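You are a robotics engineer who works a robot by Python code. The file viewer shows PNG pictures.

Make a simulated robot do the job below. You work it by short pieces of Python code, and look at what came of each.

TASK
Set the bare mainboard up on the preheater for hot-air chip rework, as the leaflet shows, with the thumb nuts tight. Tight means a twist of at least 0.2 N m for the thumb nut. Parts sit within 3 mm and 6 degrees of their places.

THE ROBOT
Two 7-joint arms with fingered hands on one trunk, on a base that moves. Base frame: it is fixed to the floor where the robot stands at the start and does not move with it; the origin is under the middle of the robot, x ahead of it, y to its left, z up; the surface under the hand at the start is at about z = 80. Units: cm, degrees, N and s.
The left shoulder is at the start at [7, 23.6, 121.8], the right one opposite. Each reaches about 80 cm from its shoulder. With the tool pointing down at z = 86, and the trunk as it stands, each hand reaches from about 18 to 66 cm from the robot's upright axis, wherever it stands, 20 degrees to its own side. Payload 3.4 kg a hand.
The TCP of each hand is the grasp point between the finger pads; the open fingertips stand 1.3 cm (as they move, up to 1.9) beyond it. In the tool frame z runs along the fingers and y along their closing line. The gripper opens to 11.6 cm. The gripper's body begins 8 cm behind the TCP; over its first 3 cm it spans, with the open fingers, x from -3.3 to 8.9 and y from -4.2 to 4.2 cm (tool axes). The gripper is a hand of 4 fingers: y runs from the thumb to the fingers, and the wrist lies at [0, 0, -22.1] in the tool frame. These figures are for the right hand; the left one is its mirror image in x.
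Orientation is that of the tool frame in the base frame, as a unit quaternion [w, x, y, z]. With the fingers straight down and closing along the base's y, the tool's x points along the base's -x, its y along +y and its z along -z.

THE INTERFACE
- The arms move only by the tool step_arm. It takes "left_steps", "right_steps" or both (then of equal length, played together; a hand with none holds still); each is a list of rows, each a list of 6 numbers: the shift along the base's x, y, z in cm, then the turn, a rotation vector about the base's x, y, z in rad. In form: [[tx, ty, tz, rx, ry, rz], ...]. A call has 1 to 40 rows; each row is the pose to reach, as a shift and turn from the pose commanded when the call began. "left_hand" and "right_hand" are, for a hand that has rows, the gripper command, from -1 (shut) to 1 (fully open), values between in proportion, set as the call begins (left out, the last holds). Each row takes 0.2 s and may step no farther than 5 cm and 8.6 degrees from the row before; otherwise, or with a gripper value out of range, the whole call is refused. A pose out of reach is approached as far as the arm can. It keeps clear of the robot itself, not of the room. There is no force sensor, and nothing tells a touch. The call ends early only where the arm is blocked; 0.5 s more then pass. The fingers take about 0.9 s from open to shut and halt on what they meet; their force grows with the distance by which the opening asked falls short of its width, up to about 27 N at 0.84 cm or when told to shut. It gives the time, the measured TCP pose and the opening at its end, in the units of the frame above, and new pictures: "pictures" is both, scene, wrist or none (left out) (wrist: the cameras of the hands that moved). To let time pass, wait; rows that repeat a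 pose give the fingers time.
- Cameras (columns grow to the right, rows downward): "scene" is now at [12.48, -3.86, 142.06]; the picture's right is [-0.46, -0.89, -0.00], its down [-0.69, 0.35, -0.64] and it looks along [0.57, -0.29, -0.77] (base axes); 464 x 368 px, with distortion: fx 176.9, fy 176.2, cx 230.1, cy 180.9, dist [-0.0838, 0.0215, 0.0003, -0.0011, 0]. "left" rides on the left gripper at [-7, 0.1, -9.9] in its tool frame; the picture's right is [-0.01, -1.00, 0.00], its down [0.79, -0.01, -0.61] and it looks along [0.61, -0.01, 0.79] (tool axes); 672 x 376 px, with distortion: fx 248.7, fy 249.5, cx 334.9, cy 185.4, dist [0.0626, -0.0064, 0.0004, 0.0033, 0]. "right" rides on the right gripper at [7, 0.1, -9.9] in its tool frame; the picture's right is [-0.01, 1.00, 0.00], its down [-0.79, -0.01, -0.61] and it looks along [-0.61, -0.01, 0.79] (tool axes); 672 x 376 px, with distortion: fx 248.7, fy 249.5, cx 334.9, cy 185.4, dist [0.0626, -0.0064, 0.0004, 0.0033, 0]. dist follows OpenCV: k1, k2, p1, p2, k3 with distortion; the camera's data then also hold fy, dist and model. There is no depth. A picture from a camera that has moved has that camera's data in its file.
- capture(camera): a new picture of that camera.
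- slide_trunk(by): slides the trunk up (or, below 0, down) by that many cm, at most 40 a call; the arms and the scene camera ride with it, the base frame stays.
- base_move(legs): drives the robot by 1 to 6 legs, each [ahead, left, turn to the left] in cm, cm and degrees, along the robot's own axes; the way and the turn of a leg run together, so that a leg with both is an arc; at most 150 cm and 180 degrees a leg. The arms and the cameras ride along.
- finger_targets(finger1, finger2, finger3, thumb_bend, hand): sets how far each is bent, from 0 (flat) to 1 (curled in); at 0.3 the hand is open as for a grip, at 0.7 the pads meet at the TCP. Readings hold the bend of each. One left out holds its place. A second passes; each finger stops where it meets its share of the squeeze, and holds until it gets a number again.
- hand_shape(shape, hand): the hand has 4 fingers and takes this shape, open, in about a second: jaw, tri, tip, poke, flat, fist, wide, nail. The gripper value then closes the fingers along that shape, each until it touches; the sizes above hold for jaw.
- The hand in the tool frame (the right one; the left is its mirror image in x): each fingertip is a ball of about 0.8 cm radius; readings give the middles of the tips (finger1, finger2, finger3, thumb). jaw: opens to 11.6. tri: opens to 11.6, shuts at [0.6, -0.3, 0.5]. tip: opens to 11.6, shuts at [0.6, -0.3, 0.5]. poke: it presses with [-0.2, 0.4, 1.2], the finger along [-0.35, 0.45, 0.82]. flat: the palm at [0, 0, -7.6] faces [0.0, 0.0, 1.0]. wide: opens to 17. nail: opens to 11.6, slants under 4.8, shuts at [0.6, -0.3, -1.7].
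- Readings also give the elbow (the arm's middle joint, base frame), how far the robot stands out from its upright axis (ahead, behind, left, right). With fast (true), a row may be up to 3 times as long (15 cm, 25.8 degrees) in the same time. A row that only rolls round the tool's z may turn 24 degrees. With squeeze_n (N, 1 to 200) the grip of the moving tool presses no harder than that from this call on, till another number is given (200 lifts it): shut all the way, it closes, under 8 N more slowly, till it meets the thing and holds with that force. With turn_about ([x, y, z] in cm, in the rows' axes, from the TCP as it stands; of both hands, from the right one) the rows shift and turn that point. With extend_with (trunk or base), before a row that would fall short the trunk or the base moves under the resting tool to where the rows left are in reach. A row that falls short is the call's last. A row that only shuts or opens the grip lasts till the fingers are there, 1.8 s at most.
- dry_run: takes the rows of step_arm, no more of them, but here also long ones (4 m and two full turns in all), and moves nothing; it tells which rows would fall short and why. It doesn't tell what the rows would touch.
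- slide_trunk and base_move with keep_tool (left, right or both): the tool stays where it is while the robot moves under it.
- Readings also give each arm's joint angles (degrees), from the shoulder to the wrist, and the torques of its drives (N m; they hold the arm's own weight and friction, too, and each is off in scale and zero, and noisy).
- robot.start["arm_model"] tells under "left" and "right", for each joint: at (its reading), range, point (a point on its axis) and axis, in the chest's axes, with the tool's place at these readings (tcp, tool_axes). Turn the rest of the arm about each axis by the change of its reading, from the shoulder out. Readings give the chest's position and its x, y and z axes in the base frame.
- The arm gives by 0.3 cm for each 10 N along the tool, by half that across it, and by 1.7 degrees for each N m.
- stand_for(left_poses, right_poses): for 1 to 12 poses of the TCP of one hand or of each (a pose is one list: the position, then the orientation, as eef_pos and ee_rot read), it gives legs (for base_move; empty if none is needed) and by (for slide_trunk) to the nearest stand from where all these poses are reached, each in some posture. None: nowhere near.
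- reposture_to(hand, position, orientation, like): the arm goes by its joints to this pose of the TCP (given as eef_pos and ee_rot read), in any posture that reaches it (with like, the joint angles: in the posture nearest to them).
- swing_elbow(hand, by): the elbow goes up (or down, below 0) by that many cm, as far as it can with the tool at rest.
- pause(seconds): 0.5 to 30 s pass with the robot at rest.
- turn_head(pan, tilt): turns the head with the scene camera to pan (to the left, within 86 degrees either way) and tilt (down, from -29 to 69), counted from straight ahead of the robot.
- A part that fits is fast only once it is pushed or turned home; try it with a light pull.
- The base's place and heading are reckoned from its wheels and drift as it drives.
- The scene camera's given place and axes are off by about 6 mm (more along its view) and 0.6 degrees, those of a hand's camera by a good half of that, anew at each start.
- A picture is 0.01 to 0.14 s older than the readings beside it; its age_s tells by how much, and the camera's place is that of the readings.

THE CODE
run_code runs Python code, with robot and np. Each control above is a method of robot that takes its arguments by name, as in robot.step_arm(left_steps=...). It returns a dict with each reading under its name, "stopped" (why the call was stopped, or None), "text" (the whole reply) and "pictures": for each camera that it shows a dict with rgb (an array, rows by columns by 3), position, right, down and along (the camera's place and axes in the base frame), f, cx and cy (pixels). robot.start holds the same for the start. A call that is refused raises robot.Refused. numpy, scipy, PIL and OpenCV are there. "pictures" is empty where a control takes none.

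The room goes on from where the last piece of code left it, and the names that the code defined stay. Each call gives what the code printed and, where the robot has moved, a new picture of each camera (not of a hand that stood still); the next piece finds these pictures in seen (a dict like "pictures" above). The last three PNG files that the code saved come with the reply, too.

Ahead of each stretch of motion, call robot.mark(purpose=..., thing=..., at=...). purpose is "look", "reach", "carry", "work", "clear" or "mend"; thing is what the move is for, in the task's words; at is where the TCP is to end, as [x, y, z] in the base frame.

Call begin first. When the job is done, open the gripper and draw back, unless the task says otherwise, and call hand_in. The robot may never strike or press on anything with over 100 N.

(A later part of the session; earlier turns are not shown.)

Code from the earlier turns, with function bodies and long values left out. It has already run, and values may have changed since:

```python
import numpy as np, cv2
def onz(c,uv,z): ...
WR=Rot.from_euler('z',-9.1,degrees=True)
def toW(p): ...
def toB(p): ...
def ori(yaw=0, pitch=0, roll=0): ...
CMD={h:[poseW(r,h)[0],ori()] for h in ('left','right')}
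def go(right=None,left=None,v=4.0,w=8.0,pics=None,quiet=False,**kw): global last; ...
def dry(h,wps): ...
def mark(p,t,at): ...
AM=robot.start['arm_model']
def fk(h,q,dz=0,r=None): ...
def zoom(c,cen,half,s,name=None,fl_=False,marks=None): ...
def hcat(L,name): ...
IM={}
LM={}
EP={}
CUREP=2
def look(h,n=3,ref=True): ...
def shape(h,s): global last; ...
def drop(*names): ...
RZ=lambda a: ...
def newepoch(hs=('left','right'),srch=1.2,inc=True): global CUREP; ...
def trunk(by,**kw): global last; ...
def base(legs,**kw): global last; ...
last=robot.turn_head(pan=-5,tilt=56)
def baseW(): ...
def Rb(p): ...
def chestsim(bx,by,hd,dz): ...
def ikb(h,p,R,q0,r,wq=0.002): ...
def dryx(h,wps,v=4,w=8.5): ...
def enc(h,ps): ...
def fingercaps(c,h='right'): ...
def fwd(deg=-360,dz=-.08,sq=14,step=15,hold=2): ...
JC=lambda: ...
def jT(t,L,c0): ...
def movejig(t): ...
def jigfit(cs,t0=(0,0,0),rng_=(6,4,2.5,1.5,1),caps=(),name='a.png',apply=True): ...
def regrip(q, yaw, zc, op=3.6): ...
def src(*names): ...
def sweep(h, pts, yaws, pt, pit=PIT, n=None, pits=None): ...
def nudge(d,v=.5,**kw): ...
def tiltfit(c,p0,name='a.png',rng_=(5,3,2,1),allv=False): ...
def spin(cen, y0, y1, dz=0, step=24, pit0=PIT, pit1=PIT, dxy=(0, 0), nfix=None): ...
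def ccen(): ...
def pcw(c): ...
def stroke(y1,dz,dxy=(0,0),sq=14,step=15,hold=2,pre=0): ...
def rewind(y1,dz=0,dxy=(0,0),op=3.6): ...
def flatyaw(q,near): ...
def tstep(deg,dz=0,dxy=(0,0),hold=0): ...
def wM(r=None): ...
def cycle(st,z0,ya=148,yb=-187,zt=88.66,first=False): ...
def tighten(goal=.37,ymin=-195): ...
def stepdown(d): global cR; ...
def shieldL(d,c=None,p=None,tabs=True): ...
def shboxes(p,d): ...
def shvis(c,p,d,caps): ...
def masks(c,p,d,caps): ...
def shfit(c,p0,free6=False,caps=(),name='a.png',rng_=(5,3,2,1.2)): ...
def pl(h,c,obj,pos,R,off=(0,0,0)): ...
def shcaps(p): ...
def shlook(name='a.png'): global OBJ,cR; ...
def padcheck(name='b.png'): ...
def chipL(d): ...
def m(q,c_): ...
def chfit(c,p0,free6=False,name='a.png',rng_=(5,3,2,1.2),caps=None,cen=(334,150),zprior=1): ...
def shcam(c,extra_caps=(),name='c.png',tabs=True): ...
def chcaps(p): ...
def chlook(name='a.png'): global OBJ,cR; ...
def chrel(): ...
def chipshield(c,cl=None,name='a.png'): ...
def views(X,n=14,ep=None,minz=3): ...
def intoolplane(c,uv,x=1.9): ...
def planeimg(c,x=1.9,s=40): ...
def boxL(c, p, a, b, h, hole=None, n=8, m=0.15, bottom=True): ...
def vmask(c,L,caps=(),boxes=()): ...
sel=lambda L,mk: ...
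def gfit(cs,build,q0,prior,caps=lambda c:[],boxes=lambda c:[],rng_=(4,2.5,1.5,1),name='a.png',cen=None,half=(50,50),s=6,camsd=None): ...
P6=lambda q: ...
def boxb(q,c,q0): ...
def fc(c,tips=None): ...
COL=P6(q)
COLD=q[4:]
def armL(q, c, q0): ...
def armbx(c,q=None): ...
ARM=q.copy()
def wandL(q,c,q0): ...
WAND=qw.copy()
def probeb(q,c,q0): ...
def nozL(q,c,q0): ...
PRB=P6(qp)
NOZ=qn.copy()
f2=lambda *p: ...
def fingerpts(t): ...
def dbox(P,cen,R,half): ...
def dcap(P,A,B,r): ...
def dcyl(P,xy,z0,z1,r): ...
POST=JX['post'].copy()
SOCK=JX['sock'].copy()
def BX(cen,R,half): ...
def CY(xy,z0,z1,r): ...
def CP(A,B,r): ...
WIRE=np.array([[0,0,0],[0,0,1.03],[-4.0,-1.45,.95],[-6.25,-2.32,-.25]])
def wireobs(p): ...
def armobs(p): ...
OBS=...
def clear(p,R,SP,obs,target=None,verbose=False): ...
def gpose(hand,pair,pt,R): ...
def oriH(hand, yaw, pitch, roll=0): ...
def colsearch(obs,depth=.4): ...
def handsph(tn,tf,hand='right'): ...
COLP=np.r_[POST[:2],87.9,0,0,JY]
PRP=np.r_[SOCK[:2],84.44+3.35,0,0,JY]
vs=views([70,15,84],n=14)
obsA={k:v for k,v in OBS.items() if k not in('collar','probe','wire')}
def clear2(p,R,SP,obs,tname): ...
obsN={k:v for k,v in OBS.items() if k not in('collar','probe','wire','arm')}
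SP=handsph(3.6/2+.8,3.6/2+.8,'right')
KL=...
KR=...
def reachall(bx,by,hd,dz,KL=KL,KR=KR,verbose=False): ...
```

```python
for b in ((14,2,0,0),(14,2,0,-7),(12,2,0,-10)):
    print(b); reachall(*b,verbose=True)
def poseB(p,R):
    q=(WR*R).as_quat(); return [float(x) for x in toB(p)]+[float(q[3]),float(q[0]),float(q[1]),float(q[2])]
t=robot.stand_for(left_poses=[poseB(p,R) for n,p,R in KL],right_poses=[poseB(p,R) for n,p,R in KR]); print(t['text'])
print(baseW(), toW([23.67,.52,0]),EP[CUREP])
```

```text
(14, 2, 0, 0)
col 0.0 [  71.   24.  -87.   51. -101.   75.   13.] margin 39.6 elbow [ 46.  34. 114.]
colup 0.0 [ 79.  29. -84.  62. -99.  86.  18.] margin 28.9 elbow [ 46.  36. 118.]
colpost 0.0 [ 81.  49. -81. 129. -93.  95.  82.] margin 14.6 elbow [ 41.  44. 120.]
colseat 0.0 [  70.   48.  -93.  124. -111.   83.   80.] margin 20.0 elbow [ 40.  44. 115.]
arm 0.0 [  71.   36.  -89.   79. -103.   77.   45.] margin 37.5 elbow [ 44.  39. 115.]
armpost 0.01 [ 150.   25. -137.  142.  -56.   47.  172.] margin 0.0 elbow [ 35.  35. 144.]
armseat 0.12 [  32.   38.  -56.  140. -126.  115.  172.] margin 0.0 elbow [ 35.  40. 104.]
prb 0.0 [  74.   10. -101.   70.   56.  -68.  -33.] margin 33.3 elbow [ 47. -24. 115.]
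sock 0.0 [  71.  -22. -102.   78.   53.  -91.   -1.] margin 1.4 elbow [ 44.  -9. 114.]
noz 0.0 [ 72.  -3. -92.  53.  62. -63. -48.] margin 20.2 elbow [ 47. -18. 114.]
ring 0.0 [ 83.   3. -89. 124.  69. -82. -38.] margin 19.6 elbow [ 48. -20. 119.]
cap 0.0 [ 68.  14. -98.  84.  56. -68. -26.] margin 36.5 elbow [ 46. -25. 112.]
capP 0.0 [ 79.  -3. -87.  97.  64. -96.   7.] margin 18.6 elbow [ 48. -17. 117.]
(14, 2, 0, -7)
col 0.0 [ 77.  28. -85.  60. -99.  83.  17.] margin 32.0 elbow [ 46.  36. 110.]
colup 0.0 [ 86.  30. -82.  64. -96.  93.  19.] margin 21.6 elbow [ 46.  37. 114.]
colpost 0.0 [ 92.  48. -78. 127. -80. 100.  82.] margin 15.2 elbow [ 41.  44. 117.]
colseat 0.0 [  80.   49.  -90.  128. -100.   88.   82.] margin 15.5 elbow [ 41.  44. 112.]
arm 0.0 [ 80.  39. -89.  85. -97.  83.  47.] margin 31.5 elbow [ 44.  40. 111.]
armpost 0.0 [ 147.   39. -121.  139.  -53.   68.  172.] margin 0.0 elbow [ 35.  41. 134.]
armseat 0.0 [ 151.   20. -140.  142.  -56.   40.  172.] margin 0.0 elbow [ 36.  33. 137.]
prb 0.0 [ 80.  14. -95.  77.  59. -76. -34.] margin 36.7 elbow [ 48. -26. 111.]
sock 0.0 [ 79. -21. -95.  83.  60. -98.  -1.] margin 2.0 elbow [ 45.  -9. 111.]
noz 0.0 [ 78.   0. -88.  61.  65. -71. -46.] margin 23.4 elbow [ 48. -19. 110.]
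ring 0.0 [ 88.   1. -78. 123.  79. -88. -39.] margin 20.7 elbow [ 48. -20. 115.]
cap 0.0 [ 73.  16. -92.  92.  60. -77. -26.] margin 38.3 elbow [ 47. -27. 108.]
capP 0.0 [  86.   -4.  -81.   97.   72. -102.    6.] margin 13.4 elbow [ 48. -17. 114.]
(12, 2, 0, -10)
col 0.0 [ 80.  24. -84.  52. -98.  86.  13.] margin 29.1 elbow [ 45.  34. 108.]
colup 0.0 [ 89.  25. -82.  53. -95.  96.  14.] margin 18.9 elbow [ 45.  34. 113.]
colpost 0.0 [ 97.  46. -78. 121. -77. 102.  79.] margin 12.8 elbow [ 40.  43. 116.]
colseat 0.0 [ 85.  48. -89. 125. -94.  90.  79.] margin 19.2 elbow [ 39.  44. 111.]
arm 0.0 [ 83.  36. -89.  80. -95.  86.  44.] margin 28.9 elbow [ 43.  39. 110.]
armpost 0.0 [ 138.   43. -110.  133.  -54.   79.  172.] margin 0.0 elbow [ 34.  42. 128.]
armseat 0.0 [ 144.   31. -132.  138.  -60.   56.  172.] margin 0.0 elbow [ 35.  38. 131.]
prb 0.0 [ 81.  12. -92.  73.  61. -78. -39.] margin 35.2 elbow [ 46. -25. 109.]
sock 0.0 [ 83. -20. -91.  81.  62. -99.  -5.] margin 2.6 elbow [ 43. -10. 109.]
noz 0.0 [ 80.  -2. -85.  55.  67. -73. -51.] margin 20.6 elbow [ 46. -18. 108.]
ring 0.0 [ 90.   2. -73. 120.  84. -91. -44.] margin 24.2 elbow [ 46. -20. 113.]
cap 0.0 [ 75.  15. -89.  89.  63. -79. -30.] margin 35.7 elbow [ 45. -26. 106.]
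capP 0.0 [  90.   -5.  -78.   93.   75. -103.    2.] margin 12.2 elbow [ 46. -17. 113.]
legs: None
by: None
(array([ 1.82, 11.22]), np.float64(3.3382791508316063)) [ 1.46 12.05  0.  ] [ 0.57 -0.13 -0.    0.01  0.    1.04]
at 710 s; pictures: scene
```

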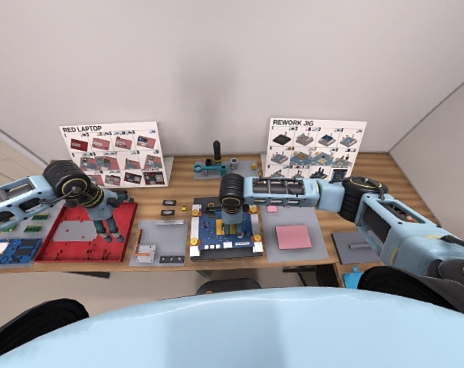

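```python
KL=[('col',gpose('left',2,[72.5,20.65,83.27],ori(75.3)),ori(75.3)),
    ('colup',gpose('left',2,[72.5,20.65,92],ori(75.3)),ori(75.3)),
    ('colpost',gpose('left',2,[49.19,13.11,100],ori(92.2)),ori(92.2)),
    ('colseat',gpose('left',2,[49.19,13.11,88],ori(92.2)),ori(92.2)),
    ('mid',np.array([58,22,100]),ori(0)),
    ('arm',np.array([66.57,20.5,85.5]),ori(-89.7)),
    ('armpost',np.array([41.87,12.83,102]),ori(2.2)),
    ('armseat',np.array([41.87,12.83,93.2]),ori(2.2)),
    ('wand',np.array([72.52,15.91,94]),ori(60)),
    ('wandup',np.array([72.52,15.91,101]),ori(60)),
    ('wandP',np.array([37.03,12.65,109]),ori(60))]
KR=[('prb',gpose('right',1,[69.69,-1.99,83.4],oriH('right',15,20,-10)),oriH('right',15,20,-10)),
    ('sock',gpose('right',1,[46.73,18.64,87.7],oriH('right',17,20,-10)),oriH('right',17,20,-10)),
    ('noz',gpose('right',1,[70.52,8,85.35],oriH('right',60,15,0)),oriH('right',60,15,0)),
    ('ring',gpose('right',1,[37.03,12.65,99.5],oriH('right',70,15,0)),oriH('right',70,15,0)),
    ('cap',gpose('right',1,[60.3,3,81.3],oriH('right',15,15,0)),oriH('right',15,15,0)),
    ('capP',gpose('right',1,[49.19,13.11,97],oriH('right',2,15,0)),oriH('right',2,15,0))]
for b in ((12,3,0,-3),(12,3,0,-8),(10,3,0,-8)):
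    print(b); reachall(*b,KL=KL,KR=KR,verbose=True)
t=robot.stand_for(left_poses=[poseB(p,R) for n,p,R in KL],right_poses=[poseB(p,R) for n,p,R in KR]); print(t['text'])
```

```text
(12, 3, 0, -3)
col 0.01 [  74.   19.  -86.   43. -100.   79.   10.] margin 36.5 elbow [ 45.  32. 112.]
colup 0.0 [ 82.  23. -84.  52. -98.  88.  14.] margin 27.1 elbow [ 45.  35. 116.]
colpost 0.0 [ 86.  45. -80. 124. -88.  97.  81.] margin 17.5 elbow [ 40.  44. 119.]
colseat 0.0 [  75.   45.  -91.  121. -106.   85.   79.] margin 22.8 elbow [ 40.  44. 114.]
mid 0.0 [ 86.  50. -81. 106. -91.  97. -34.] margin 18.4 elbow [ 39.  45. 119.]
arm 0.0 [  77.   33.  -91.   75.  -99.   79. -137.] margin 35.4 elbow [ 43.  39. 114.]
armpost 0.0 [ 98.  44. -87. 136. -80.  91.   5.] margin 7.8 elbow [ 41.  43. 123.]
armseat 0.0 [ 89.  43. -99. 136. -97.  84.   6.] margin 7.6 elbow [ 41.  43. 119.]
wand 0.0 [ 88.  16. -93.  51. -90.  86.   5.] margin 29.1 elbow [ 46.  31. 118.]
wandup 0.0 [ 94.  16. -91.  51. -87.  93.   5.] margin 22.1 elbow [ 46.  31. 121.]
wandP 0.0 [112.  43. -81. 140. -61.  93.  69.] margin 4.4 elbow [ 39.  43. 128.]
prb 0.0 [ 76.  11. -97.  68.  58. -70. -37.] margin 34.4 elbow [ 46. -23. 113.]
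sock 0.0 [ 75. -18. -98.  81.  56. -93.  -4.] margin 4.5 elbow [ 43.  -9. 113.]
noz 0.01 [  73.   -9.  -80.   34.   75.  -69. -108.] margin 14.2 elbow [ 45. -14. 112.]
ring 0.0 [ 78.   2. -79. 120.  74. -94. -46.] margin 21.1 elbow [ 46. -19. 114.]
cap 0.0 [ 65.  15. -88.  85.  54. -75. -33.] margin 38.4 elbow [ 44. -25. 108.]
capP 0.0 [  75.   -2.  -79.   97.   61. -103.    0.] margin 11.7 elbow [ 45. -17. 113.]
(12, 3, 0, -8)
col 0.0 [ 78.  22. -85.  50. -99.  84.  13.] margin 31.2 elbow [ 45.  34. 110.]
colup 0.0 [ 86.  24. -82.  54. -96.  93.  15.] margin 22.0 elbow [ 45.  35. 113.]
colpost 0.0 [ 94.  44. -78. 122. -80. 101.  81.] margin 14.3 elbow [ 40.  44. 116.]
colseat 0.0 [ 82.  46. -89. 124. -98.  89.  80.] margin 20.4 elbow [ 40.  44. 112.]
mid 0.0 [ 91.  49. -79. 104. -86. 102. -34.] margin 13.0 elbow [ 39.  45. 116.]
arm 0.0 [  81.   34.  -89.   78.  -96.   84. -136.] margin 30.5 elbow [ 43.  39. 111.]
armpost 0.0 [111.  43. -88. 133. -68.  91.   3.] margin 10.7 elbow [ 39.  43. 122.]
armseat 0.0 [102.  43. -99. 137. -85.  83.   5.] margin 6.9 elbow [ 41.  43. 119.]
wand 0.0 [ 96.  16. -99.  51. -81.  88.   5.] margin 27.1 elbow [ 46.  31. 117.]
wandup 0.0 [102.  14. -96.  47. -79.  95.   3.] margin 19.8 elbow [ 46.  30. 120.]
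wandP 0.0 [126.  43. -84. 134. -50.  93.  63.] margin 10.3 elbow [ 37.  43. 128.]
prb 0.0 [ 80.  14. -94.  73.  60. -76. -38.] margin 36.5 elbow [ 46. -24. 110.]
sock 0.0 [ 80. -18. -93.  84.  60. -97.  -4.] margin 4.8 elbow [ 44. -10. 110.]
noz 0.0 [  77.   -6.  -78.   41.   76.  -74. -105.] margin 17.4 elbow [ 45. -15. 109.]
ring 0.0 [ 86.   1. -74. 118.  83. -95. -45.] margin 19.6 elbow [ 46. -18. 113.]
cap 0.0 [ 71.  17. -87.  89.  59. -79. -31.] margin 36.1 elbow [ 45. -26. 106.]
capP 0.0 [  84.   -3.  -77.   96.   70. -104.    2.] margin 10.8 elbow [ 46. -17. 113.]
(10, 3, 0, -8)
col 0.01 [ 79.  14. -84.  35. -99.  83.   6.] margin 31.6 elbow [ 44.  30. 110.]
colup 0.0 [ 87.  17. -82.  41. -97.  92.   8.] margin 22.5 elbow [ 44.  32. 114.]
colpost 0.0 [ 93.  43. -79. 117. -81. 101.  78.] margin 13.9 elbow [ 39.  43. 116.]
colseat 0.0 [ 82.  44. -89. 119. -97.  89.  77.] margin 24.9 elbow [ 38.  44. 112.]
mid 0.0 [ 92.  46. -79.  99. -87. 102. -37.] margin 13.1 elbow [ 38.  44. 116.]
arm 0.0 [  81.   31.  -89.   71.  -96.   84. -139.] margin 30.5 elbow [ 42.  38. 111.]
armpost 0.0 [109.  43. -88. 130. -70.  92.  -1.] margin 14.5 elbow [ 38.  43. 122.]
armseat 0.0 [100.  43. -98. 133. -85.  84.   2.] margin 10.8 elbow [ 39.  43. 118.]
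wand 0.01 [ 94.   9. -97.  37. -82.  89.  -2.] margin 25.8 elbow [ 44.  28. 116.]
wandup 0.0 [100.   6. -96.  31. -81.  96.  -5.] margin 18.5 elbow [ 44.  26. 119.]
wandP 0.0 [124.  42. -85. 131. -52.  94.  61.] margin 13.3 elbow [ 35.  43. 127.]
prb 0.0 [ 80.  11. -92.  66.  61. -74. -43.] margin 33.6 elbow [ 44. -23. 110.]
sock 0.0 [ 80. -18. -93.  81.  60. -96.  -7.] margin 5.2 elbow [ 42. -10. 110.]
noz 0.02 [  79.  -15.  -76.   21.   77.  -73. -115.] margin 7.8 elbow [ 42. -11. 111.]
ring 0.0 [ 85.   2. -73. 115.  82. -96. -49.] margin 19.2 elbow [ 44. -19. 113.]
cap 0.0 [ 71.  15. -86.  84.  60. -78. -35.] margin 36.5 elbow [ 43. -25. 106.]
capP 0.0 [  84.   -3.  -76.   92.   69. -104.   -2.] margin 11.2 elbow [ 44. -17. 112.]
legs: None
by: None
at 710 s; pictures: scene
```

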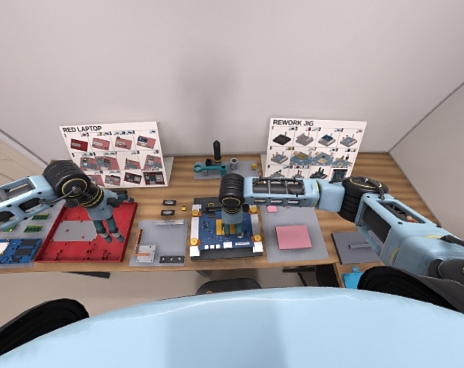

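```python
def sf(names):
    L=[poseB(p,R) for n,p,R in KL if n in names]; Rr=[poseB(p,R) for n,p,R in KR if n in names]; kw={}
    if L: kw['left_poses']=L
    if Rr: kw['right_poses']=Rr
    t=robot.stand_for(**kw); legs=t['legs']
    if legs is None: print(names,None); return
    (x,y),hd=baseW(); x,y=toW([*last['robot x, y, heading'][:2],0])[:2]; hd=last['robot x, y, heading'][2]+9.1
    for a,l,tu in legs:
        d=RZ(hd+tu/2).apply([a,l,0]); x+=d[0]; y+=d[1]; hd+=tu
    print(names,legs,t['by'],'->',round(x,1),round(y,1),round(hd,1))
for s in (['col'],['col','colup','colpost','colseat'],['arm'],['arm','armpost','armseat'],['col','armpost','armseat'],['wand','wandup'],['wand','wandP'],['prb'],['prb','sock'],['noz'],['noz','ring'],['cap','capP'],['col','prb'],['col','prb','sock','colpost']):
    sf(s)
```

```text
['col'] [[22.5, -15.0, 0.0]] -10.0 -> 24.5 -2.0 2.3
['col', 'colup', 'colpost', 'colseat'] [[7.5, -7.5, 0.0], [0.0, 0.0, -30.0]] -20.0 -> 9.3 4.9 -27.7
['arm'] [[15.0, -15.0, 0.0]] -10.0 -> 17.1 -2.3 2.3
['arm', 'armpost', 'armseat'] [[7.5, -7.5, 0.0], [0.0, 0.0, -15.0]] -20.0 -> 9.3 4.9 -12.7
['col', 'armpost', 'armseat'] [[7.5, -7.5, 0.0], [0.0, 0.0, -15.0]] -20.0 -> 9.3 4.9 -12.7
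['wand', 'wandup'] [[22.5, -15.0, 0.0]] 0.0 -> 24.5 -2.0 2.3
['wand', 'wandP'] [[7.5, -7.5, 0.0], [0.0, 0.0, -30.0]] -20.0 -> 9.3 4.9 -27.7
['prb'] [[7.5, -7.5, 0.0], [0.0, 0.0, 15.0]] -10.0 -> 9.3 4.9 17.3
['prb', 'sock'] [[7.5, -7.5, 0.0], [0.0, 0.0, 15.0]] -10.0 -> 9.3 4.9 17.3
['noz'] [[7.5, -7.5, 0.0], [0.0, 0.0, 30.0]] -10.0 -> 9.3 4.9 32.3
['noz', 'ring'] [[7.5, -7.5, 0.0], [0.0, 0.0, 30.0]] -20.0 -> 9.3 4.9 32.3
['cap', 'capP'] [[0.0, 0.0, 15.0]] -10.0 -> 1.5 12.1 17.3
['col', 'prb'] [[22.5, -15.0, 0.0]] -10.0 -> 24.5 -2.0 2.3
['col', 'prb', 'sock', 'colpost'] None
at 710 s; pictures: scene
```

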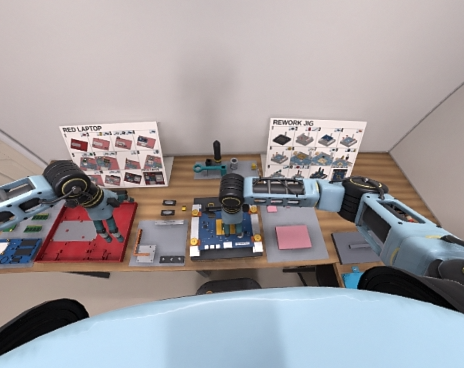

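```python
print(WIRE)
obs1={k:OBS[k] for k in('table','wall','leafR','wand','noz','arm','cap','probe','wire')}
obs2={k:OBS[k] for k in('heater','board','railR','railL','shield','post','nutBL','nutBR','nutFL')}
obs2['collar']=BX(COLP[:3]+[0,0,-1.72],Rb(COLP),[1.31,1.31,1.72]); obs2['probe']=BX(PRP[:3]+[0,0,-1.67],Rb(PRP),[.89,.89,1.67]); obs2['wire']=wireobs(PRP)
res=[]
tO=2.5/2+.8
for spare in (.8,tO):
  for pair in (1,2):
    SP=handsph(tO,spare,'right') if pair==1 else handsph(spare,tO,'right')
    for y0 in (0,90,180,270):
      for dy in (-7,0,7):
        for pit in range(-40,46,10):
          for roll in (-7,0,7):
            R=oriH('right',y0+dy,pit,roll)
            for dep in (.3,.7,1.1):
              for off in (-.3,0,.3):
                o=RZ(y0).apply([off,0,-dep])
                c1=clear(gpose('right',pair,PRB[:3]+o,R),R,SP,obs1,('probe',pair))
                if c1[0]<.3: continue
                R2=RZ(2.2)*R; c2=clear(gpose('right',pair,PRP[:3]+RZ(2.2).apply(o),R2),R2,SP,obs2,('probe',pair))
                res.append((min(c1[0],c2[0]),round(spare,1),pair,y0,dy,pit,roll,dep,off,c1,c2))
res.sort(key=lambda x:-x[0]); seen_=set()
for r_ in res:
    k=r_[1:4]
    if sum(1 for s in seen_ if s[0]==k)<4 and r_[0]>0: seen_.add((k,r_[4:9])); print(r_)
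```

```text
[[ 0.    0.    0.  ]
 [ 0.    0.    1.03]
 [-4.   -1.45  0.95]
 [-6.25 -2.32 -0.25]]
(0.77, 0.8, 1, 0, -7, 40, -7, 0.3, 0.3, (0.84, 'leafR', 1), (0.77, 'nutBL', 1))
(0.77, 0.8, 2, 180, -7, -40, 7, 0.3, -0.3, (0.84, 'leafR', 2), (0.77, 'nutBL', 2))
(0.77, 2.0, 1, 0, -7, 40, -7, 0.3, 0.3, (0.84, 'leafR', 1), (0.77, 'nutBL', 1))
(0.77, 2.0, 2, 180, -7, -40, 7, 0.3, -0.3, (0.84, 'leafR', 2), (0.77, 'nutBL', 2))
(0.63, 0.8, 1, 0, 7, 10, -7, 0.3, 0, (1.07, 'wire', 11), (0.63, 'post', 2))
(0.63, 0.8, 1, 0, 7, 10, -7, 0.7, 0, (1.12, 'wire', 11), (0.63, 'post', 2))
(0.63, 0.8, 2, 180, 7, -10, 7, 0.3, 0, (0.94, 'wall', 4), (0.63, 'post', 1))
(0.63, 0.8, 2, 180, 7, -10, 7, 0.7, 0, (0.94, 'wall', 4), (0.63, 'post', 1))
(0.58, 0.8, 1, 0, -7, 40, -7, 0.3, 0, (0.61, 'leafR', 1), (0.58, 'nutBL', 1))
(0.58, 0.8, 2, 180, -7, -40, 7, 0.3, 0, (0.61, 'leafR', 2), (0.58, 'nutBL', 2))
(0.58, 2.0, 1, 0, -7, 40, -7, 0.3, 0, (0.61, 'leafR', 1), (0.58, 'nutBL', 1))
(0.58, 2.0, 2, 180, -7, -40, 7, 0.3, 0, (0.61, 'leafR', 2), (0.58, 'nutBL', 2))
(0.51, 2.0, 1, 0, -7, 40, -7, 0.7, 0.3, (0.87, 'wire', 1), (0.51, 'nutBL', 1))
(0.51, 2.0, 2, 180, -7, -40, 7, 0.7, -0.3, (0.87, 'wire', 2), (0.51, 'nutBL', 2))
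(0.45, 2.0, 1, 0, 0, 40, -7, 0.3, 0.3, (0.58, 'leafR', 1), (0.45, 'nutBL', 1))
(0.45, 2.0, 2, 180, 0, -40, 7, 0.3, -0.3, (0.58, 'leafR', 2), (0.45, 'nutBL', 2))
at 710 s; pictures: none, as the robot has not moved
```

```python
SP=handsph(2.5/2+.8,.8,'right'); res=[]
for dy in range(-4,15,2):
  for pit in range(0,31,5):
    for roll in range(-12,3,2):
        R=oriH('right',dy,pit,roll); mis=np.degrees(np.arccos(abs(R.apply([0,1,0])[1])))
        o=np.array([0,0,-.7])
        c1=clear(gpose('right',1,PRB[:3]+o,R),R,SP,obs1,('probe',1)); R2=RZ(2.2)*R
        c2=clear(gpose('right',1,PRP[:3]+o,R2),R2,SP,obs2,('probe',1))
        res.append((min(c1[0],c2[0]),round(mis,1),dy,pit,roll,c1,c2))
for m in (4,6,8,10,12,14):
    print(m,sorted([r_ for r_ in res if r_[1]<=m+.01],key=lambda x:-x[0])[:2])
R=oriH('right',6,10,-6)
for d in ([0,0,0],[0,0,1],[0,0,2],[0,0,3],[0,0,5],[0,0,8],[0,0,12],[0,1,3],[0,1.5,5],[0,2,8],[0,2,12]):
    print(d,clear(gpose('right',1,PRB[:3]+[0,0,-.7]+np.array(d),R),R,SP,{k:obs1[k] for k in('leafR','wall','noz','wand')}))
print({n:(l['X'].round(1).tolist(),len(l['obs'])) for n,l in LM.items() if l['act']})
```

```text
code354:5: RuntimeWarning: invalid value encountered in arccos
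  R=oriH('right',dy,pit,roll); mis=np.degrees(np.arccos(abs(R.apply([0,1,0])[1])))
4 [(0.19, np.float64(4.0), 0, 0, -4, (1.15, 'wire', 11), (0.19, 'post', 2)), (0.15, np.float64(2.8), 2, 0, -2, (0.46, 'leafR', 5), (0.15, 'post', 1))]
6 [(0.35, np.float64(5.4), 4, 5, -4, (1.14, 'leafR', 3), (0.35, 'post', 2)), (0.33, np.float64(6.0), 0, 0, -6, (1.13, 'wire', 11), (0.33, 'post', 2))]
8 [(0.49, np.float64(7.7), 6, 10, -6, (1.13, 'wire', 11), (0.49, 'post', 2)), (0.48, np.float64(6.9), 4, 5, -6, (1.13, 'wire', 11), (0.48, 'post', 2))]
10 [(0.64, np.float64(9.8), 4, 15, -10, (1.08, 'wire', 11), (0.64, 'post', 2)), (0.64, np.float64(9.1), 6, 10, -8, (1.1, 'wire', 11), (0.64, 'post', 2))]
12 [(0.78, np.float64(10.4), 4, 5, -10, (1.08, 'wire', 11), (0.78, 'post', 2)), (0.77, np.float64(12.0), 0, 0, -12, (1.05, 'wire', 11), (0.77, 'post', 2))]
14 [(0.78, np.float64(10.4), 4, 5, -10, (1.08, 'wire', 11), (0.78, 'post', 2)), (0.77, np.float64(12.0), 0, 0, -12, (1.05, 'wire', 11), (0.77, 'post', 2))]
[0, 0, 0] (1.24, 'leafR', 3)
[0, 0, 1] (1.22, 'leafR', 3)
[0, 0, 2] (1.13, 'leafR', 3)
[0, 0, 3] (1.11, 'leafR', 3)
[0, 0, 5] (0.69, 'leafR', 1)
[0, 0, 8] (-0.16, 'leafR', 1)
[0, 0, 12] (-0.56, 'leafR', 1)
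[0, 1, 3] (1.96, 'leafR', 1)
[0, 1.5, 5] (1.72, 'leafR', 1)
[0, 2, 8] (1.53, 'leafR', 1)
[0, 2, 12] (1.43, 'leafR', 1)
{'fan': ([53.2, -32.2, 81.0], 35), 'chipmark': ([47.1, -15.9, 81.3], 36), 'matBR': ([56.8, -27.3, 80.1], 32), 'matFR': ([25.0, -27.5, 79.0], 1), 'bmFL': ([63.8, 27.8, 80.2], 2), 'bmFR': ([64.1, -4.0, 80.1], 6), 'bmBL': ([74.9, 28.0, 80.2], 5), 'matBL': ([56.6, -2.3, 80.1], 5), 'lmBR': ([43.0, 28.5, 80.2], 3), 'brk': ([41.4, 30.6, 81.2], 14), 'spk1': ([46.1, 37.8, 80.7], 2), 'spk2': ([51.0, 37.8, 80.8], 2), 'noz': ([70.5, 8.1, 85.5], 11), 'scr1': ([26.4, 30.2, 80.7], 1), 'scr2': ([26.4, 33.3, 80.7], 1), 'scr3': ([26.5, 36.2, 80.7], 1), 'lmFR': ([24.5, 28.4, 79.5], 1), 'lmBL': ([42.6, 49.8, 79.5], 1), 'hs1': ([26.0, 40.6, 81.5], 6), 'hs2': ([31.2, 42.0, 81.5], 8), 'tring': ([66.4, 25.5, 85.0], 1), 'collar': ([72.5, 20.7, 83.5], 4), 'sleeve2': ([66.6, 13.2, 85.6], 13), 'yb': ([47.6, 30.8, 81.1], 8), 'brk2': ([41.4, 41.7, 81.2], 6)}
at 710 s; pictures: none, as the robot has not moved
```

```python
drop('chipmark')
(bx,by),hd=baseW(); TB=(13.0,2.7,0.0); DZ=-6
def pre(p,R):
    rel=RZ(-TB[2]).apply(np.array(p,float)-[TB[0],TB[1],0]); return RZ(hd).apply(rel)+[bx,by,-DZ],RZ(hd-TB[2])*R
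RPB=oriH('right',6,10,-7); RCO=ori(75.3)
pr,Rr=pre([60,3,99],RPB); pL,RL=pre([66,28,100],RCO); print(pr,pL,CMD['right'][0],CMD['left'][0])
p0,R0=CMD['right']
wr=[(p0+[0,0,5],R0,2.5),(pr,Rr,4)]
dryx('right',wr); dryx('left',[(pL,RL)])
```

```text
[ 48.72  14.26 105.  ] [ 53.25  39.56 106.  ] [37.2  10.48 90.05] [ 36.4   45.81 100.  ]
14 every row is in reach
5 every row is in reach
at 710 s; pictures: scene
```

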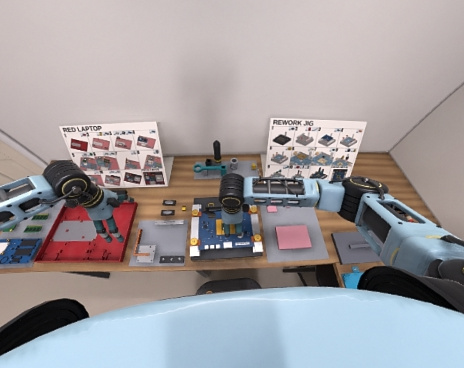

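```python
mark('reach','collar and probe',[60,3,99])
go(right=wr,left=[(pL,RL,2.0)],w=8.4)
shape('right','jaw')
d1=RZ(-hd).apply([3.6-bx,TB[1]-by,0]); print(d1)
# leg 1: sideways clear of the bench leg, leg 2: straight in
base([[d1[0]+.25,d1[1],-hd],[TB[0]-3.6,0,0]])
print(baseW())
```

```text
right pos [ 48.43  14.44 105.39] err [-0.3   0.18  0.39] rot err [-0.23  0.35  0.22] w 2.48 bend [0.66, 0.66, 0.66, 0.48] J [80.4, 12.2, -87.9, 91.1, 69.1, -93.9, -18.1]
left pos [ 52.89  39.84 105.51] err [-0.37  0.27 -0.49] rot err [-0.41 -0.07  0.42] w 11.61 bend [0.3, 0.3, 0.3, 0.3] J [77.5, 49.0, -80.0, 88.2, -98.1, 89.8, 25.0]
[[1.98, 6.45, 0.39], [-1.88, 6.36, 0.53], [-1.91, -6.5, 0.38], [1.89, -6.49, 0.5]] 11.26
[ 1.28 -8.61  0.  ]
None [23.67  0.52 -6.8 ] [ 33.13 -10.14 -10.  ] W [12.49  3.02  0.  ] -0.9000000000000004
left pos [ 65.65  28.14 105.62] err [-0.09  0.54 -0.38] rot err [-0.33 -0.15  0.15] w 11.61 bend [0.3, 0.3, 0.3, 0.3] J [77.5, 48.9, -80.0, 88.1, -98.1, 89.8, 25.0]
right pos [ 59.62   2.87 105.4 ] err [-0.18  0.28  0.4 ] rot err [-0.13  0.25 -0.14] w 11.55 bend [0.3, 0.3, 0.3, 0.29] J [80.4, 12.2, -87.9, 91.1, 69.1, -94.0, -18.0]
(array([13.01,  2.39]), np.float64(0.13827915083160613))
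at 717 s; pictures: scene, right, left
```

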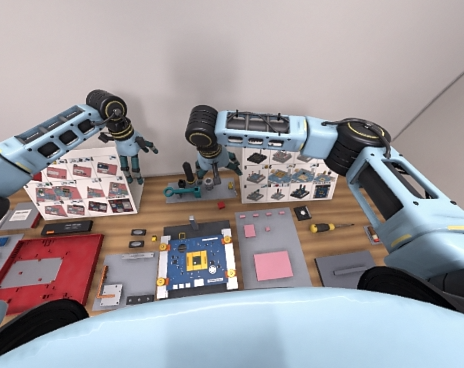

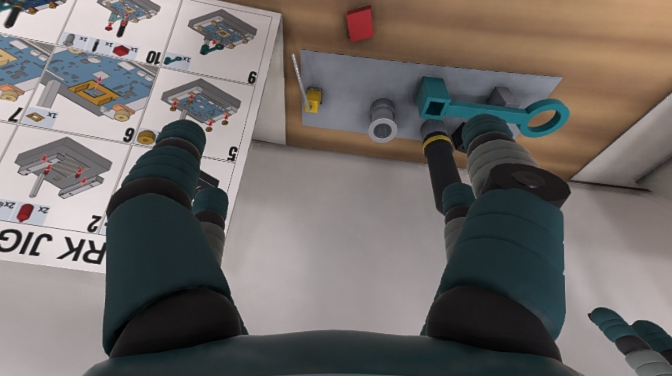

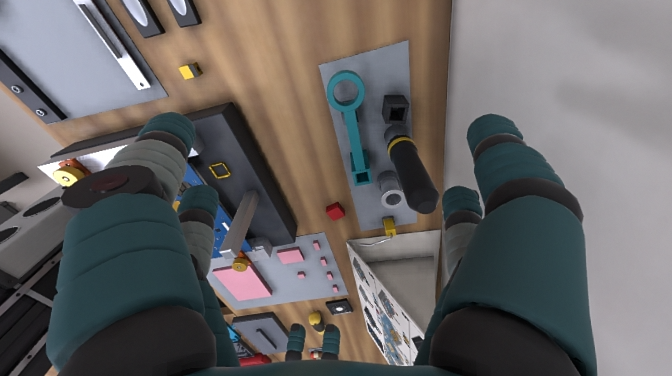

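```python
cL,cR=newepoch()
print(baseW())
dry('left',[(gpose('left',2,[72.5,20.65,83.27],RCO),RCO)])
dry('right',[(gpose('right',1,[69.69,-1.99,82.8],RPB),RPB)])
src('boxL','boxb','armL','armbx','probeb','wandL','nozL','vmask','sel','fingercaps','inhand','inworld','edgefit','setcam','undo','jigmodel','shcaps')
```

```text
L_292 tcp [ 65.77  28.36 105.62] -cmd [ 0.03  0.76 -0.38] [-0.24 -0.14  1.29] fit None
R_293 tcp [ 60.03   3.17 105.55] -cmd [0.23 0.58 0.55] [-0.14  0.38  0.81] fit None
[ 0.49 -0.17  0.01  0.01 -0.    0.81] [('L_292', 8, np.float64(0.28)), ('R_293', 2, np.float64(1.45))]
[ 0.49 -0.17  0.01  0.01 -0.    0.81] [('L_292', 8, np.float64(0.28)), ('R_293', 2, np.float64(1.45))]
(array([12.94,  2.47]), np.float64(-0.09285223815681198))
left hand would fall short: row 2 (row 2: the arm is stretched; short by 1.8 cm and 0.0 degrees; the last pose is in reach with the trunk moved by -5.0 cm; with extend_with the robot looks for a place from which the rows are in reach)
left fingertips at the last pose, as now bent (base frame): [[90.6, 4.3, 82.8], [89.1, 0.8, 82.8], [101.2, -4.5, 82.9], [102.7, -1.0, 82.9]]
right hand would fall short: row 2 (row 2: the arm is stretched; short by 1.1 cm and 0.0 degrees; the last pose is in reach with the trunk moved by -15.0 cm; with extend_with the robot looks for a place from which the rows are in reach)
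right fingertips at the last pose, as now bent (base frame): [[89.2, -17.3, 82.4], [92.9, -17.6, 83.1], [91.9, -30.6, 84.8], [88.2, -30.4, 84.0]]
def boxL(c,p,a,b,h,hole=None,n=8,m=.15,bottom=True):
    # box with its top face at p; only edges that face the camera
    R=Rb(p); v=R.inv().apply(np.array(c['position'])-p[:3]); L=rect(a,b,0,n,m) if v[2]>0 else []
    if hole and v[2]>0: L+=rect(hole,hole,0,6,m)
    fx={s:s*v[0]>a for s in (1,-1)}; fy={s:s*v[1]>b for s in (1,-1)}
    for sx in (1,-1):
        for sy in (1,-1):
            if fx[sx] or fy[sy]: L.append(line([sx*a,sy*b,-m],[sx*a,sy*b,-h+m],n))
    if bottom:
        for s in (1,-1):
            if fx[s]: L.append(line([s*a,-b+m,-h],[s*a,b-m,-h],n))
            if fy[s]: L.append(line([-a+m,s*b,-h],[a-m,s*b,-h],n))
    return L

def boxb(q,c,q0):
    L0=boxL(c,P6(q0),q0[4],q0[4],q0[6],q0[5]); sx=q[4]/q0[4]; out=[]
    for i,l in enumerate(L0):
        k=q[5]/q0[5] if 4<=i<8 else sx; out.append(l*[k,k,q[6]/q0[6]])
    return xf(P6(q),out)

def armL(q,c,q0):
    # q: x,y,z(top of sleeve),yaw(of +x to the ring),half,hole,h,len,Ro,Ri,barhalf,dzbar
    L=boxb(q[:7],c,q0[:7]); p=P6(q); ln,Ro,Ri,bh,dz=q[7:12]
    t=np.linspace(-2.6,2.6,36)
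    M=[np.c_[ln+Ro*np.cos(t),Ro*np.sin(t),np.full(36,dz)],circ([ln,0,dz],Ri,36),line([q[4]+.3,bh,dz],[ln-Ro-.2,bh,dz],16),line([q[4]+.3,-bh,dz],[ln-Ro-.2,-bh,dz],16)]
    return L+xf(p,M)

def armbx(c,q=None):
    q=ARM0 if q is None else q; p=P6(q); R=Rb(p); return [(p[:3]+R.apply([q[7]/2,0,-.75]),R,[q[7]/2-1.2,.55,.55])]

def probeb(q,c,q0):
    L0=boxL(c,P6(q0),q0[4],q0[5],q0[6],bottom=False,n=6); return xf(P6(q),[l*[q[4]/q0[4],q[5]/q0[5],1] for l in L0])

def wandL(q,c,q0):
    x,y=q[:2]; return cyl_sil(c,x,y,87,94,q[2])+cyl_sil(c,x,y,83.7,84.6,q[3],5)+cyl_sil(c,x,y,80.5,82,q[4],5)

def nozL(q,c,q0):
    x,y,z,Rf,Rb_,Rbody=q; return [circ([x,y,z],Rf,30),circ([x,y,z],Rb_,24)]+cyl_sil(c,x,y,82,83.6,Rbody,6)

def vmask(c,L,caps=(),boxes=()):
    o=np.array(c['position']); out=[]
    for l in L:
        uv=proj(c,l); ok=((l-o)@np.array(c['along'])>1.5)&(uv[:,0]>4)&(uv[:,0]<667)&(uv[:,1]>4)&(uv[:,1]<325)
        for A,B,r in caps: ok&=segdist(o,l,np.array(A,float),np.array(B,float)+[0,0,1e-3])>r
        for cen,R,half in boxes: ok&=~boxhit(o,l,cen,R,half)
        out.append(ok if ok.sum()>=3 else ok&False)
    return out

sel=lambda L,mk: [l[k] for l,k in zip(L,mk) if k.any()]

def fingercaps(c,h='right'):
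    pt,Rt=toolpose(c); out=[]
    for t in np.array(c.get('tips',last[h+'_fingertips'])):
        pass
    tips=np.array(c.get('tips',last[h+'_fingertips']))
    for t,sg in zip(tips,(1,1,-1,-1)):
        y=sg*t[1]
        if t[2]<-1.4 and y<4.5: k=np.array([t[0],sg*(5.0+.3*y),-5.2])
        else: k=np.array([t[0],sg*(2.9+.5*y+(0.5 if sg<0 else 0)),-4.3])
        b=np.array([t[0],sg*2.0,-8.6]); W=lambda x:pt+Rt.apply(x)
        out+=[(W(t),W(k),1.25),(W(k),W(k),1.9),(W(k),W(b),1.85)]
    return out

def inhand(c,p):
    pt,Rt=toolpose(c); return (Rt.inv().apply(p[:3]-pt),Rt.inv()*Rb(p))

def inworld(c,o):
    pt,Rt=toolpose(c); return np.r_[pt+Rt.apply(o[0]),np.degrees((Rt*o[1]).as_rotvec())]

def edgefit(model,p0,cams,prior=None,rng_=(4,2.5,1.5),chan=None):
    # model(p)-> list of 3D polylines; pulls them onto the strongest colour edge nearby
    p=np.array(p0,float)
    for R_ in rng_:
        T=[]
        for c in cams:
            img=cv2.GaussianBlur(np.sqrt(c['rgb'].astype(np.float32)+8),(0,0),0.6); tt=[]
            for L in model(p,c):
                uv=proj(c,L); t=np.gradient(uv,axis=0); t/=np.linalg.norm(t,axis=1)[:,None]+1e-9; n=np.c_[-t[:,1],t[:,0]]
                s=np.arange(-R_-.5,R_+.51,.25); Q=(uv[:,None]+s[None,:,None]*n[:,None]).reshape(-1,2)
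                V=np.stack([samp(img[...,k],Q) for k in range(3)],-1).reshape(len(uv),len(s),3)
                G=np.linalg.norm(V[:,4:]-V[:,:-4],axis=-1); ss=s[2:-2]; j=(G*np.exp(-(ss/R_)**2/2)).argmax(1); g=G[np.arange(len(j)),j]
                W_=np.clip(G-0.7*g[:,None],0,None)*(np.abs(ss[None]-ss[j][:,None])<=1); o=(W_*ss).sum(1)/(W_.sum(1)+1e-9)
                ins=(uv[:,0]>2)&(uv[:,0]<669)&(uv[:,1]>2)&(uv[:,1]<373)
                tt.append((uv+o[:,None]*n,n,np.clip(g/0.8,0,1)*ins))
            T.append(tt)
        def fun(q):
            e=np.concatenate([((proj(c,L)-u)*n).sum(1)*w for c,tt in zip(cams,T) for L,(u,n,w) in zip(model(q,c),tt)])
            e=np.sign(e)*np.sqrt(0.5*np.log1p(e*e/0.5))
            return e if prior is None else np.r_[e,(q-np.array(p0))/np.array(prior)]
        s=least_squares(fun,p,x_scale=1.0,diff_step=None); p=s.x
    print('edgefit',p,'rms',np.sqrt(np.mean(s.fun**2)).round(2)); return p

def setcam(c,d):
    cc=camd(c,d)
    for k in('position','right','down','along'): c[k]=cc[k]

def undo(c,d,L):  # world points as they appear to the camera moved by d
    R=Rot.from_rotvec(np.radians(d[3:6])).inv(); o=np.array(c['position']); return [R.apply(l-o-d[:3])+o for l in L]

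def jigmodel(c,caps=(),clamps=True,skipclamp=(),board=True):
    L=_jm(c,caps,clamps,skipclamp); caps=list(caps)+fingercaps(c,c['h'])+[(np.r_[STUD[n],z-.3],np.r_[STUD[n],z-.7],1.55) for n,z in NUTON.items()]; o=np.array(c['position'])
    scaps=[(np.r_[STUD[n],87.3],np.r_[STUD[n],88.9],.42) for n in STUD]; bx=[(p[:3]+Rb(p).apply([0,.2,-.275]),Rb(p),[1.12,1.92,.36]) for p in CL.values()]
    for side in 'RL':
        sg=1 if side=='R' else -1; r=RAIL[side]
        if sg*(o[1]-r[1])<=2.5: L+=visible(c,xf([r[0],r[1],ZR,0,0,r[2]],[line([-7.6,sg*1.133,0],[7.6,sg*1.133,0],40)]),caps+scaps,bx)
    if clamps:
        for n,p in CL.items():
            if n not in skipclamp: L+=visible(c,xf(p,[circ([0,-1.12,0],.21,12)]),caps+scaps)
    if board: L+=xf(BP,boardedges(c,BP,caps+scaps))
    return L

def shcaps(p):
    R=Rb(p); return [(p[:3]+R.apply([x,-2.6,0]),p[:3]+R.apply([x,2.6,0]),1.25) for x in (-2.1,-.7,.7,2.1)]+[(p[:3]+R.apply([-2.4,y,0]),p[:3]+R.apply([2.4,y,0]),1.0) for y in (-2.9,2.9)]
at 717 s; pictures: scene
```

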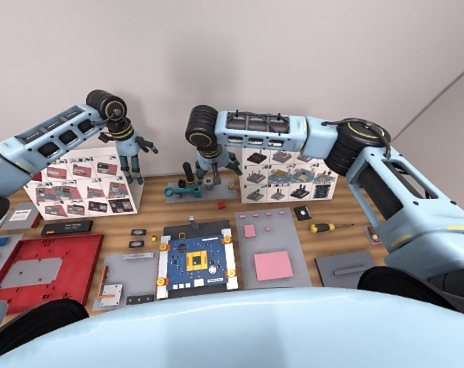

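```python
mark('reach','collar and probe',[65.7,28.2,94.6])
trunk(-11)
cL=look('left'); cR=look('right')
for c in (cL,cR): c['tips']=last[c['h']+'_fingertips']
t=robot.dry_run(left_steps=enc('left',[(gpose('left',2,[72.5,20.65,83.27],RCO),RCO)])); print(t['text'][:200])
t=robot.dry_run(right_steps=enc('right',[(gpose('right',1,[69.69,-1.99,82.8],RPB),RPB)])); print(t['text'][:200])
zoom(cL,(400,150),(150,130),4,'a.png'); zoom(cR,(440,110),(230,110),3,'b.png')
```

```text
None [-71.7, 22.3]
left pos [65.79 28.11 94.66] err [ 0.06  0.51 -0.34] rot err [-0.42 -0.22  0.09] w 11.61 bend [0.3, 0.3, 0.3, 0.3] J [77.1, 49.0, -79.5, 88.2, -98.4, 89.9, 24.9]
right pos [59.68  2.79 94.56] err [-0.12  0.21  0.56] rot err [-0.15  0.37 -0.15] w 11.55 bend [0.3, 0.3, 0.3, 0.29] J [80.1, 12.2, -87.7, 91.1, 68.8, -94.1, -18.1]
L_294 tcp [65.85 28.3  94.68] -cmd [ 0.11  0.7  -0.32] [-0.41 -0.21  1.13] fit (8, 0.27, array([ 0.09, -0.08,  0.05, -0.08, -0.11,  0.11]))
R_295 tcp [60.22  3.   94.41] -cmd [0.43 0.41 0.41] [-0.13  0.31  0.64] fit (2, 0.23, array([ 0.03,  0.01,  0.04,  0.02, -0.06, -0.  ]))
every row is in reach
left fingertips at the last pose, as now bent (base frame): [[90.6, 4.3, 82.8], [89.1, 0.8, 82.8], [101.2, -4.5, 82.9], [102.7, -1.0, 82.9]]
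every row is in reach
right fingertips at the last pose, as now bent (base frame): [[89.2, -17.3, 82.4], [92.9, -17.6, 83.1], [91.9, -30.6, 84.8], [88.2, -30.4, 84.0]]
a.png origin 250 20 scale 4
b.png origin 210 0 scale 3
at 719 s; pictures: scene, right, left, a.png, b.png
```

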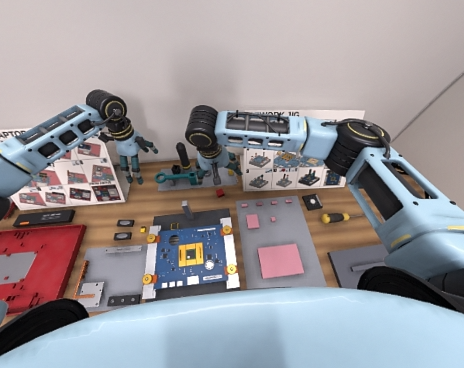

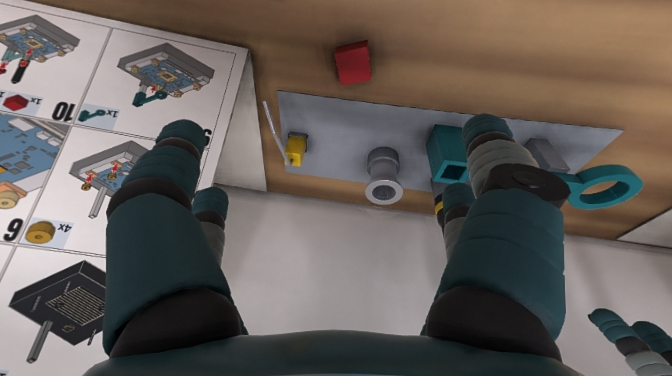

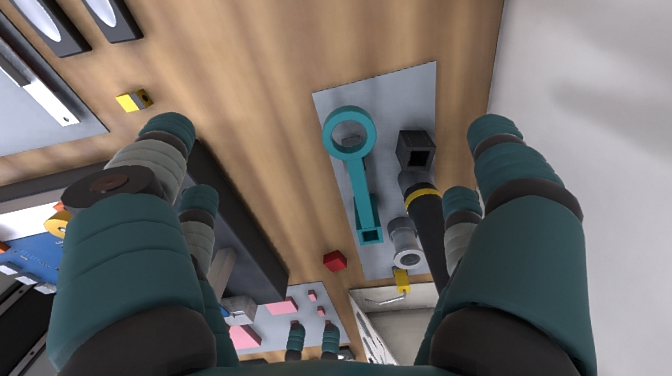

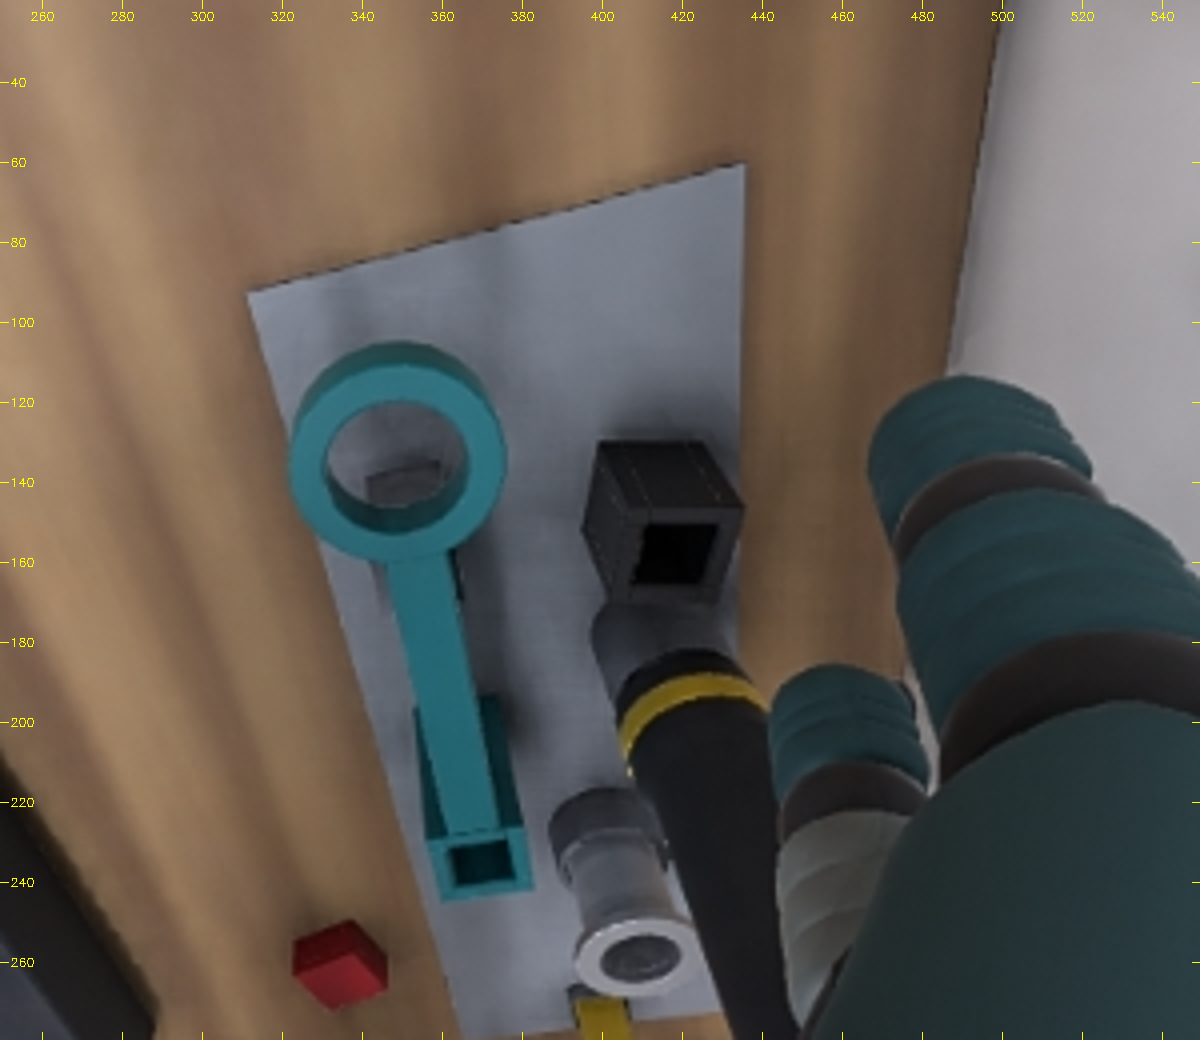

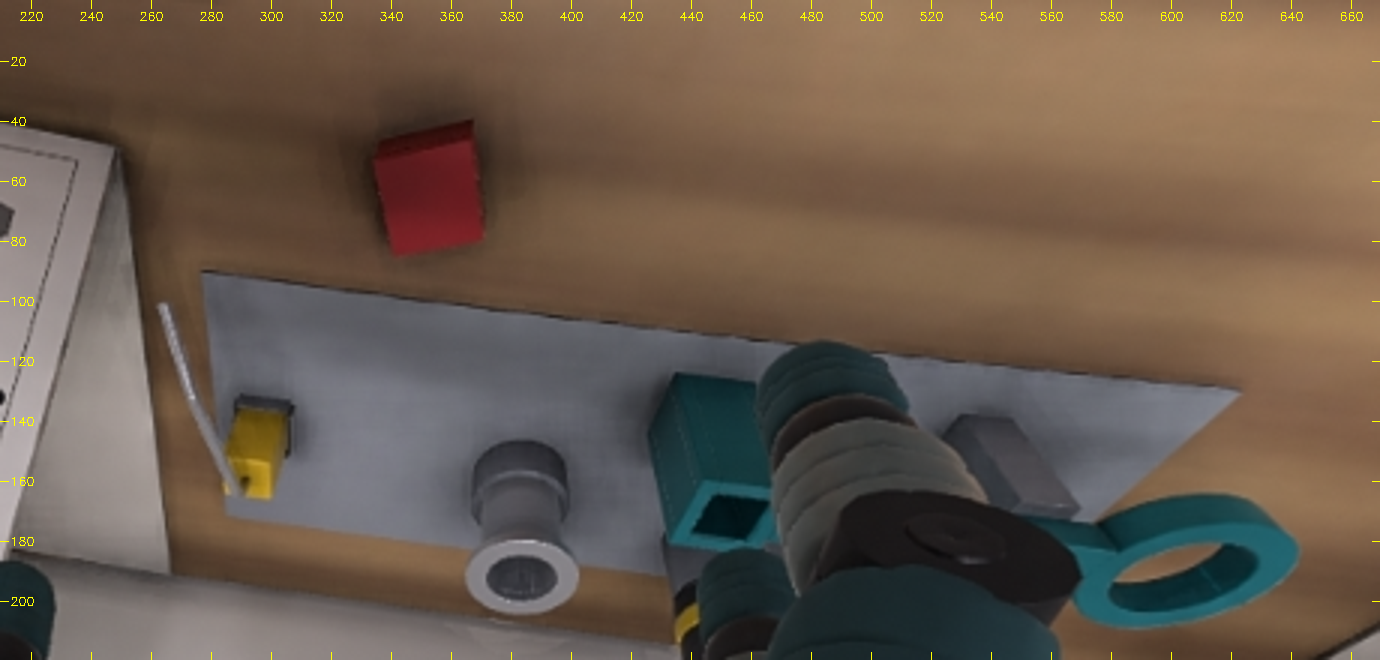

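```python
print(COLD)
q=gfit([cL],boxb,np.r_[COL[:3],COL[5],1.31,.85,3.44],[.5,.5,.03,5,.05,.05,.03],caps=lambda c:[(np.r_[WAND[:2],80],np.r_[WAND[:2],96],1.6)],name='a.png',half=(40,40),s=10)
qa=gfit([cL,cR],armL,ARM,[.5,.5,.1,3,.05,.05,.05,.1,.05,.05,.05,.05],caps=lambda c:fingercaps(c,c['h']),boxes=lambda c:armbx(c,ARM),name='b.png',cen=[66.57,20,84],half=(115,90),s=3)
print('wall',onz(cL,[[499,20],[488,108]],80.0),onz(cR,[[280,193],[420,212]],80.0))
print('block R',onz(cR,[[531.5,138],[548,138.5],[525,147]],80.15),onz(cR,[[570,170]],84.4))
print('block L',onz(cL,[[341,139],[359.5,134.5]],80.15),onz(cL,[[364,157],[365,168]],84.4))
```

```text
[1.31 0.82 3.44]
edgefit [ 72.46  20.67  83.57 -13.62   1.31   0.83   3.44] rms 0.25
edgefit [66.59 13.16 85.54 89.93  1.31  0.82  5.42 12.22  2.19  1.46  0.7   0.02] rms 0.22
wall [[79.53 29.59 80.  ]
 [79.84 22.43 80.  ]] [[79.79 -5.04 80.  ]
 [79.52 15.24 80.  ]]
block R [[65.6  21.24 80.15]
 [65.45 22.63 80.15]
 [66.69 21.34 80.15]] [[65.62 22.65 84.4 ]]
block L [[65.5  22.62 80.15]
 [67.48 22.68 80.15]] [[67.52 22.55 84.4 ]
 [67.42 21.34 84.4 ]]
at 719 s; pictures: a.png, b.png
```

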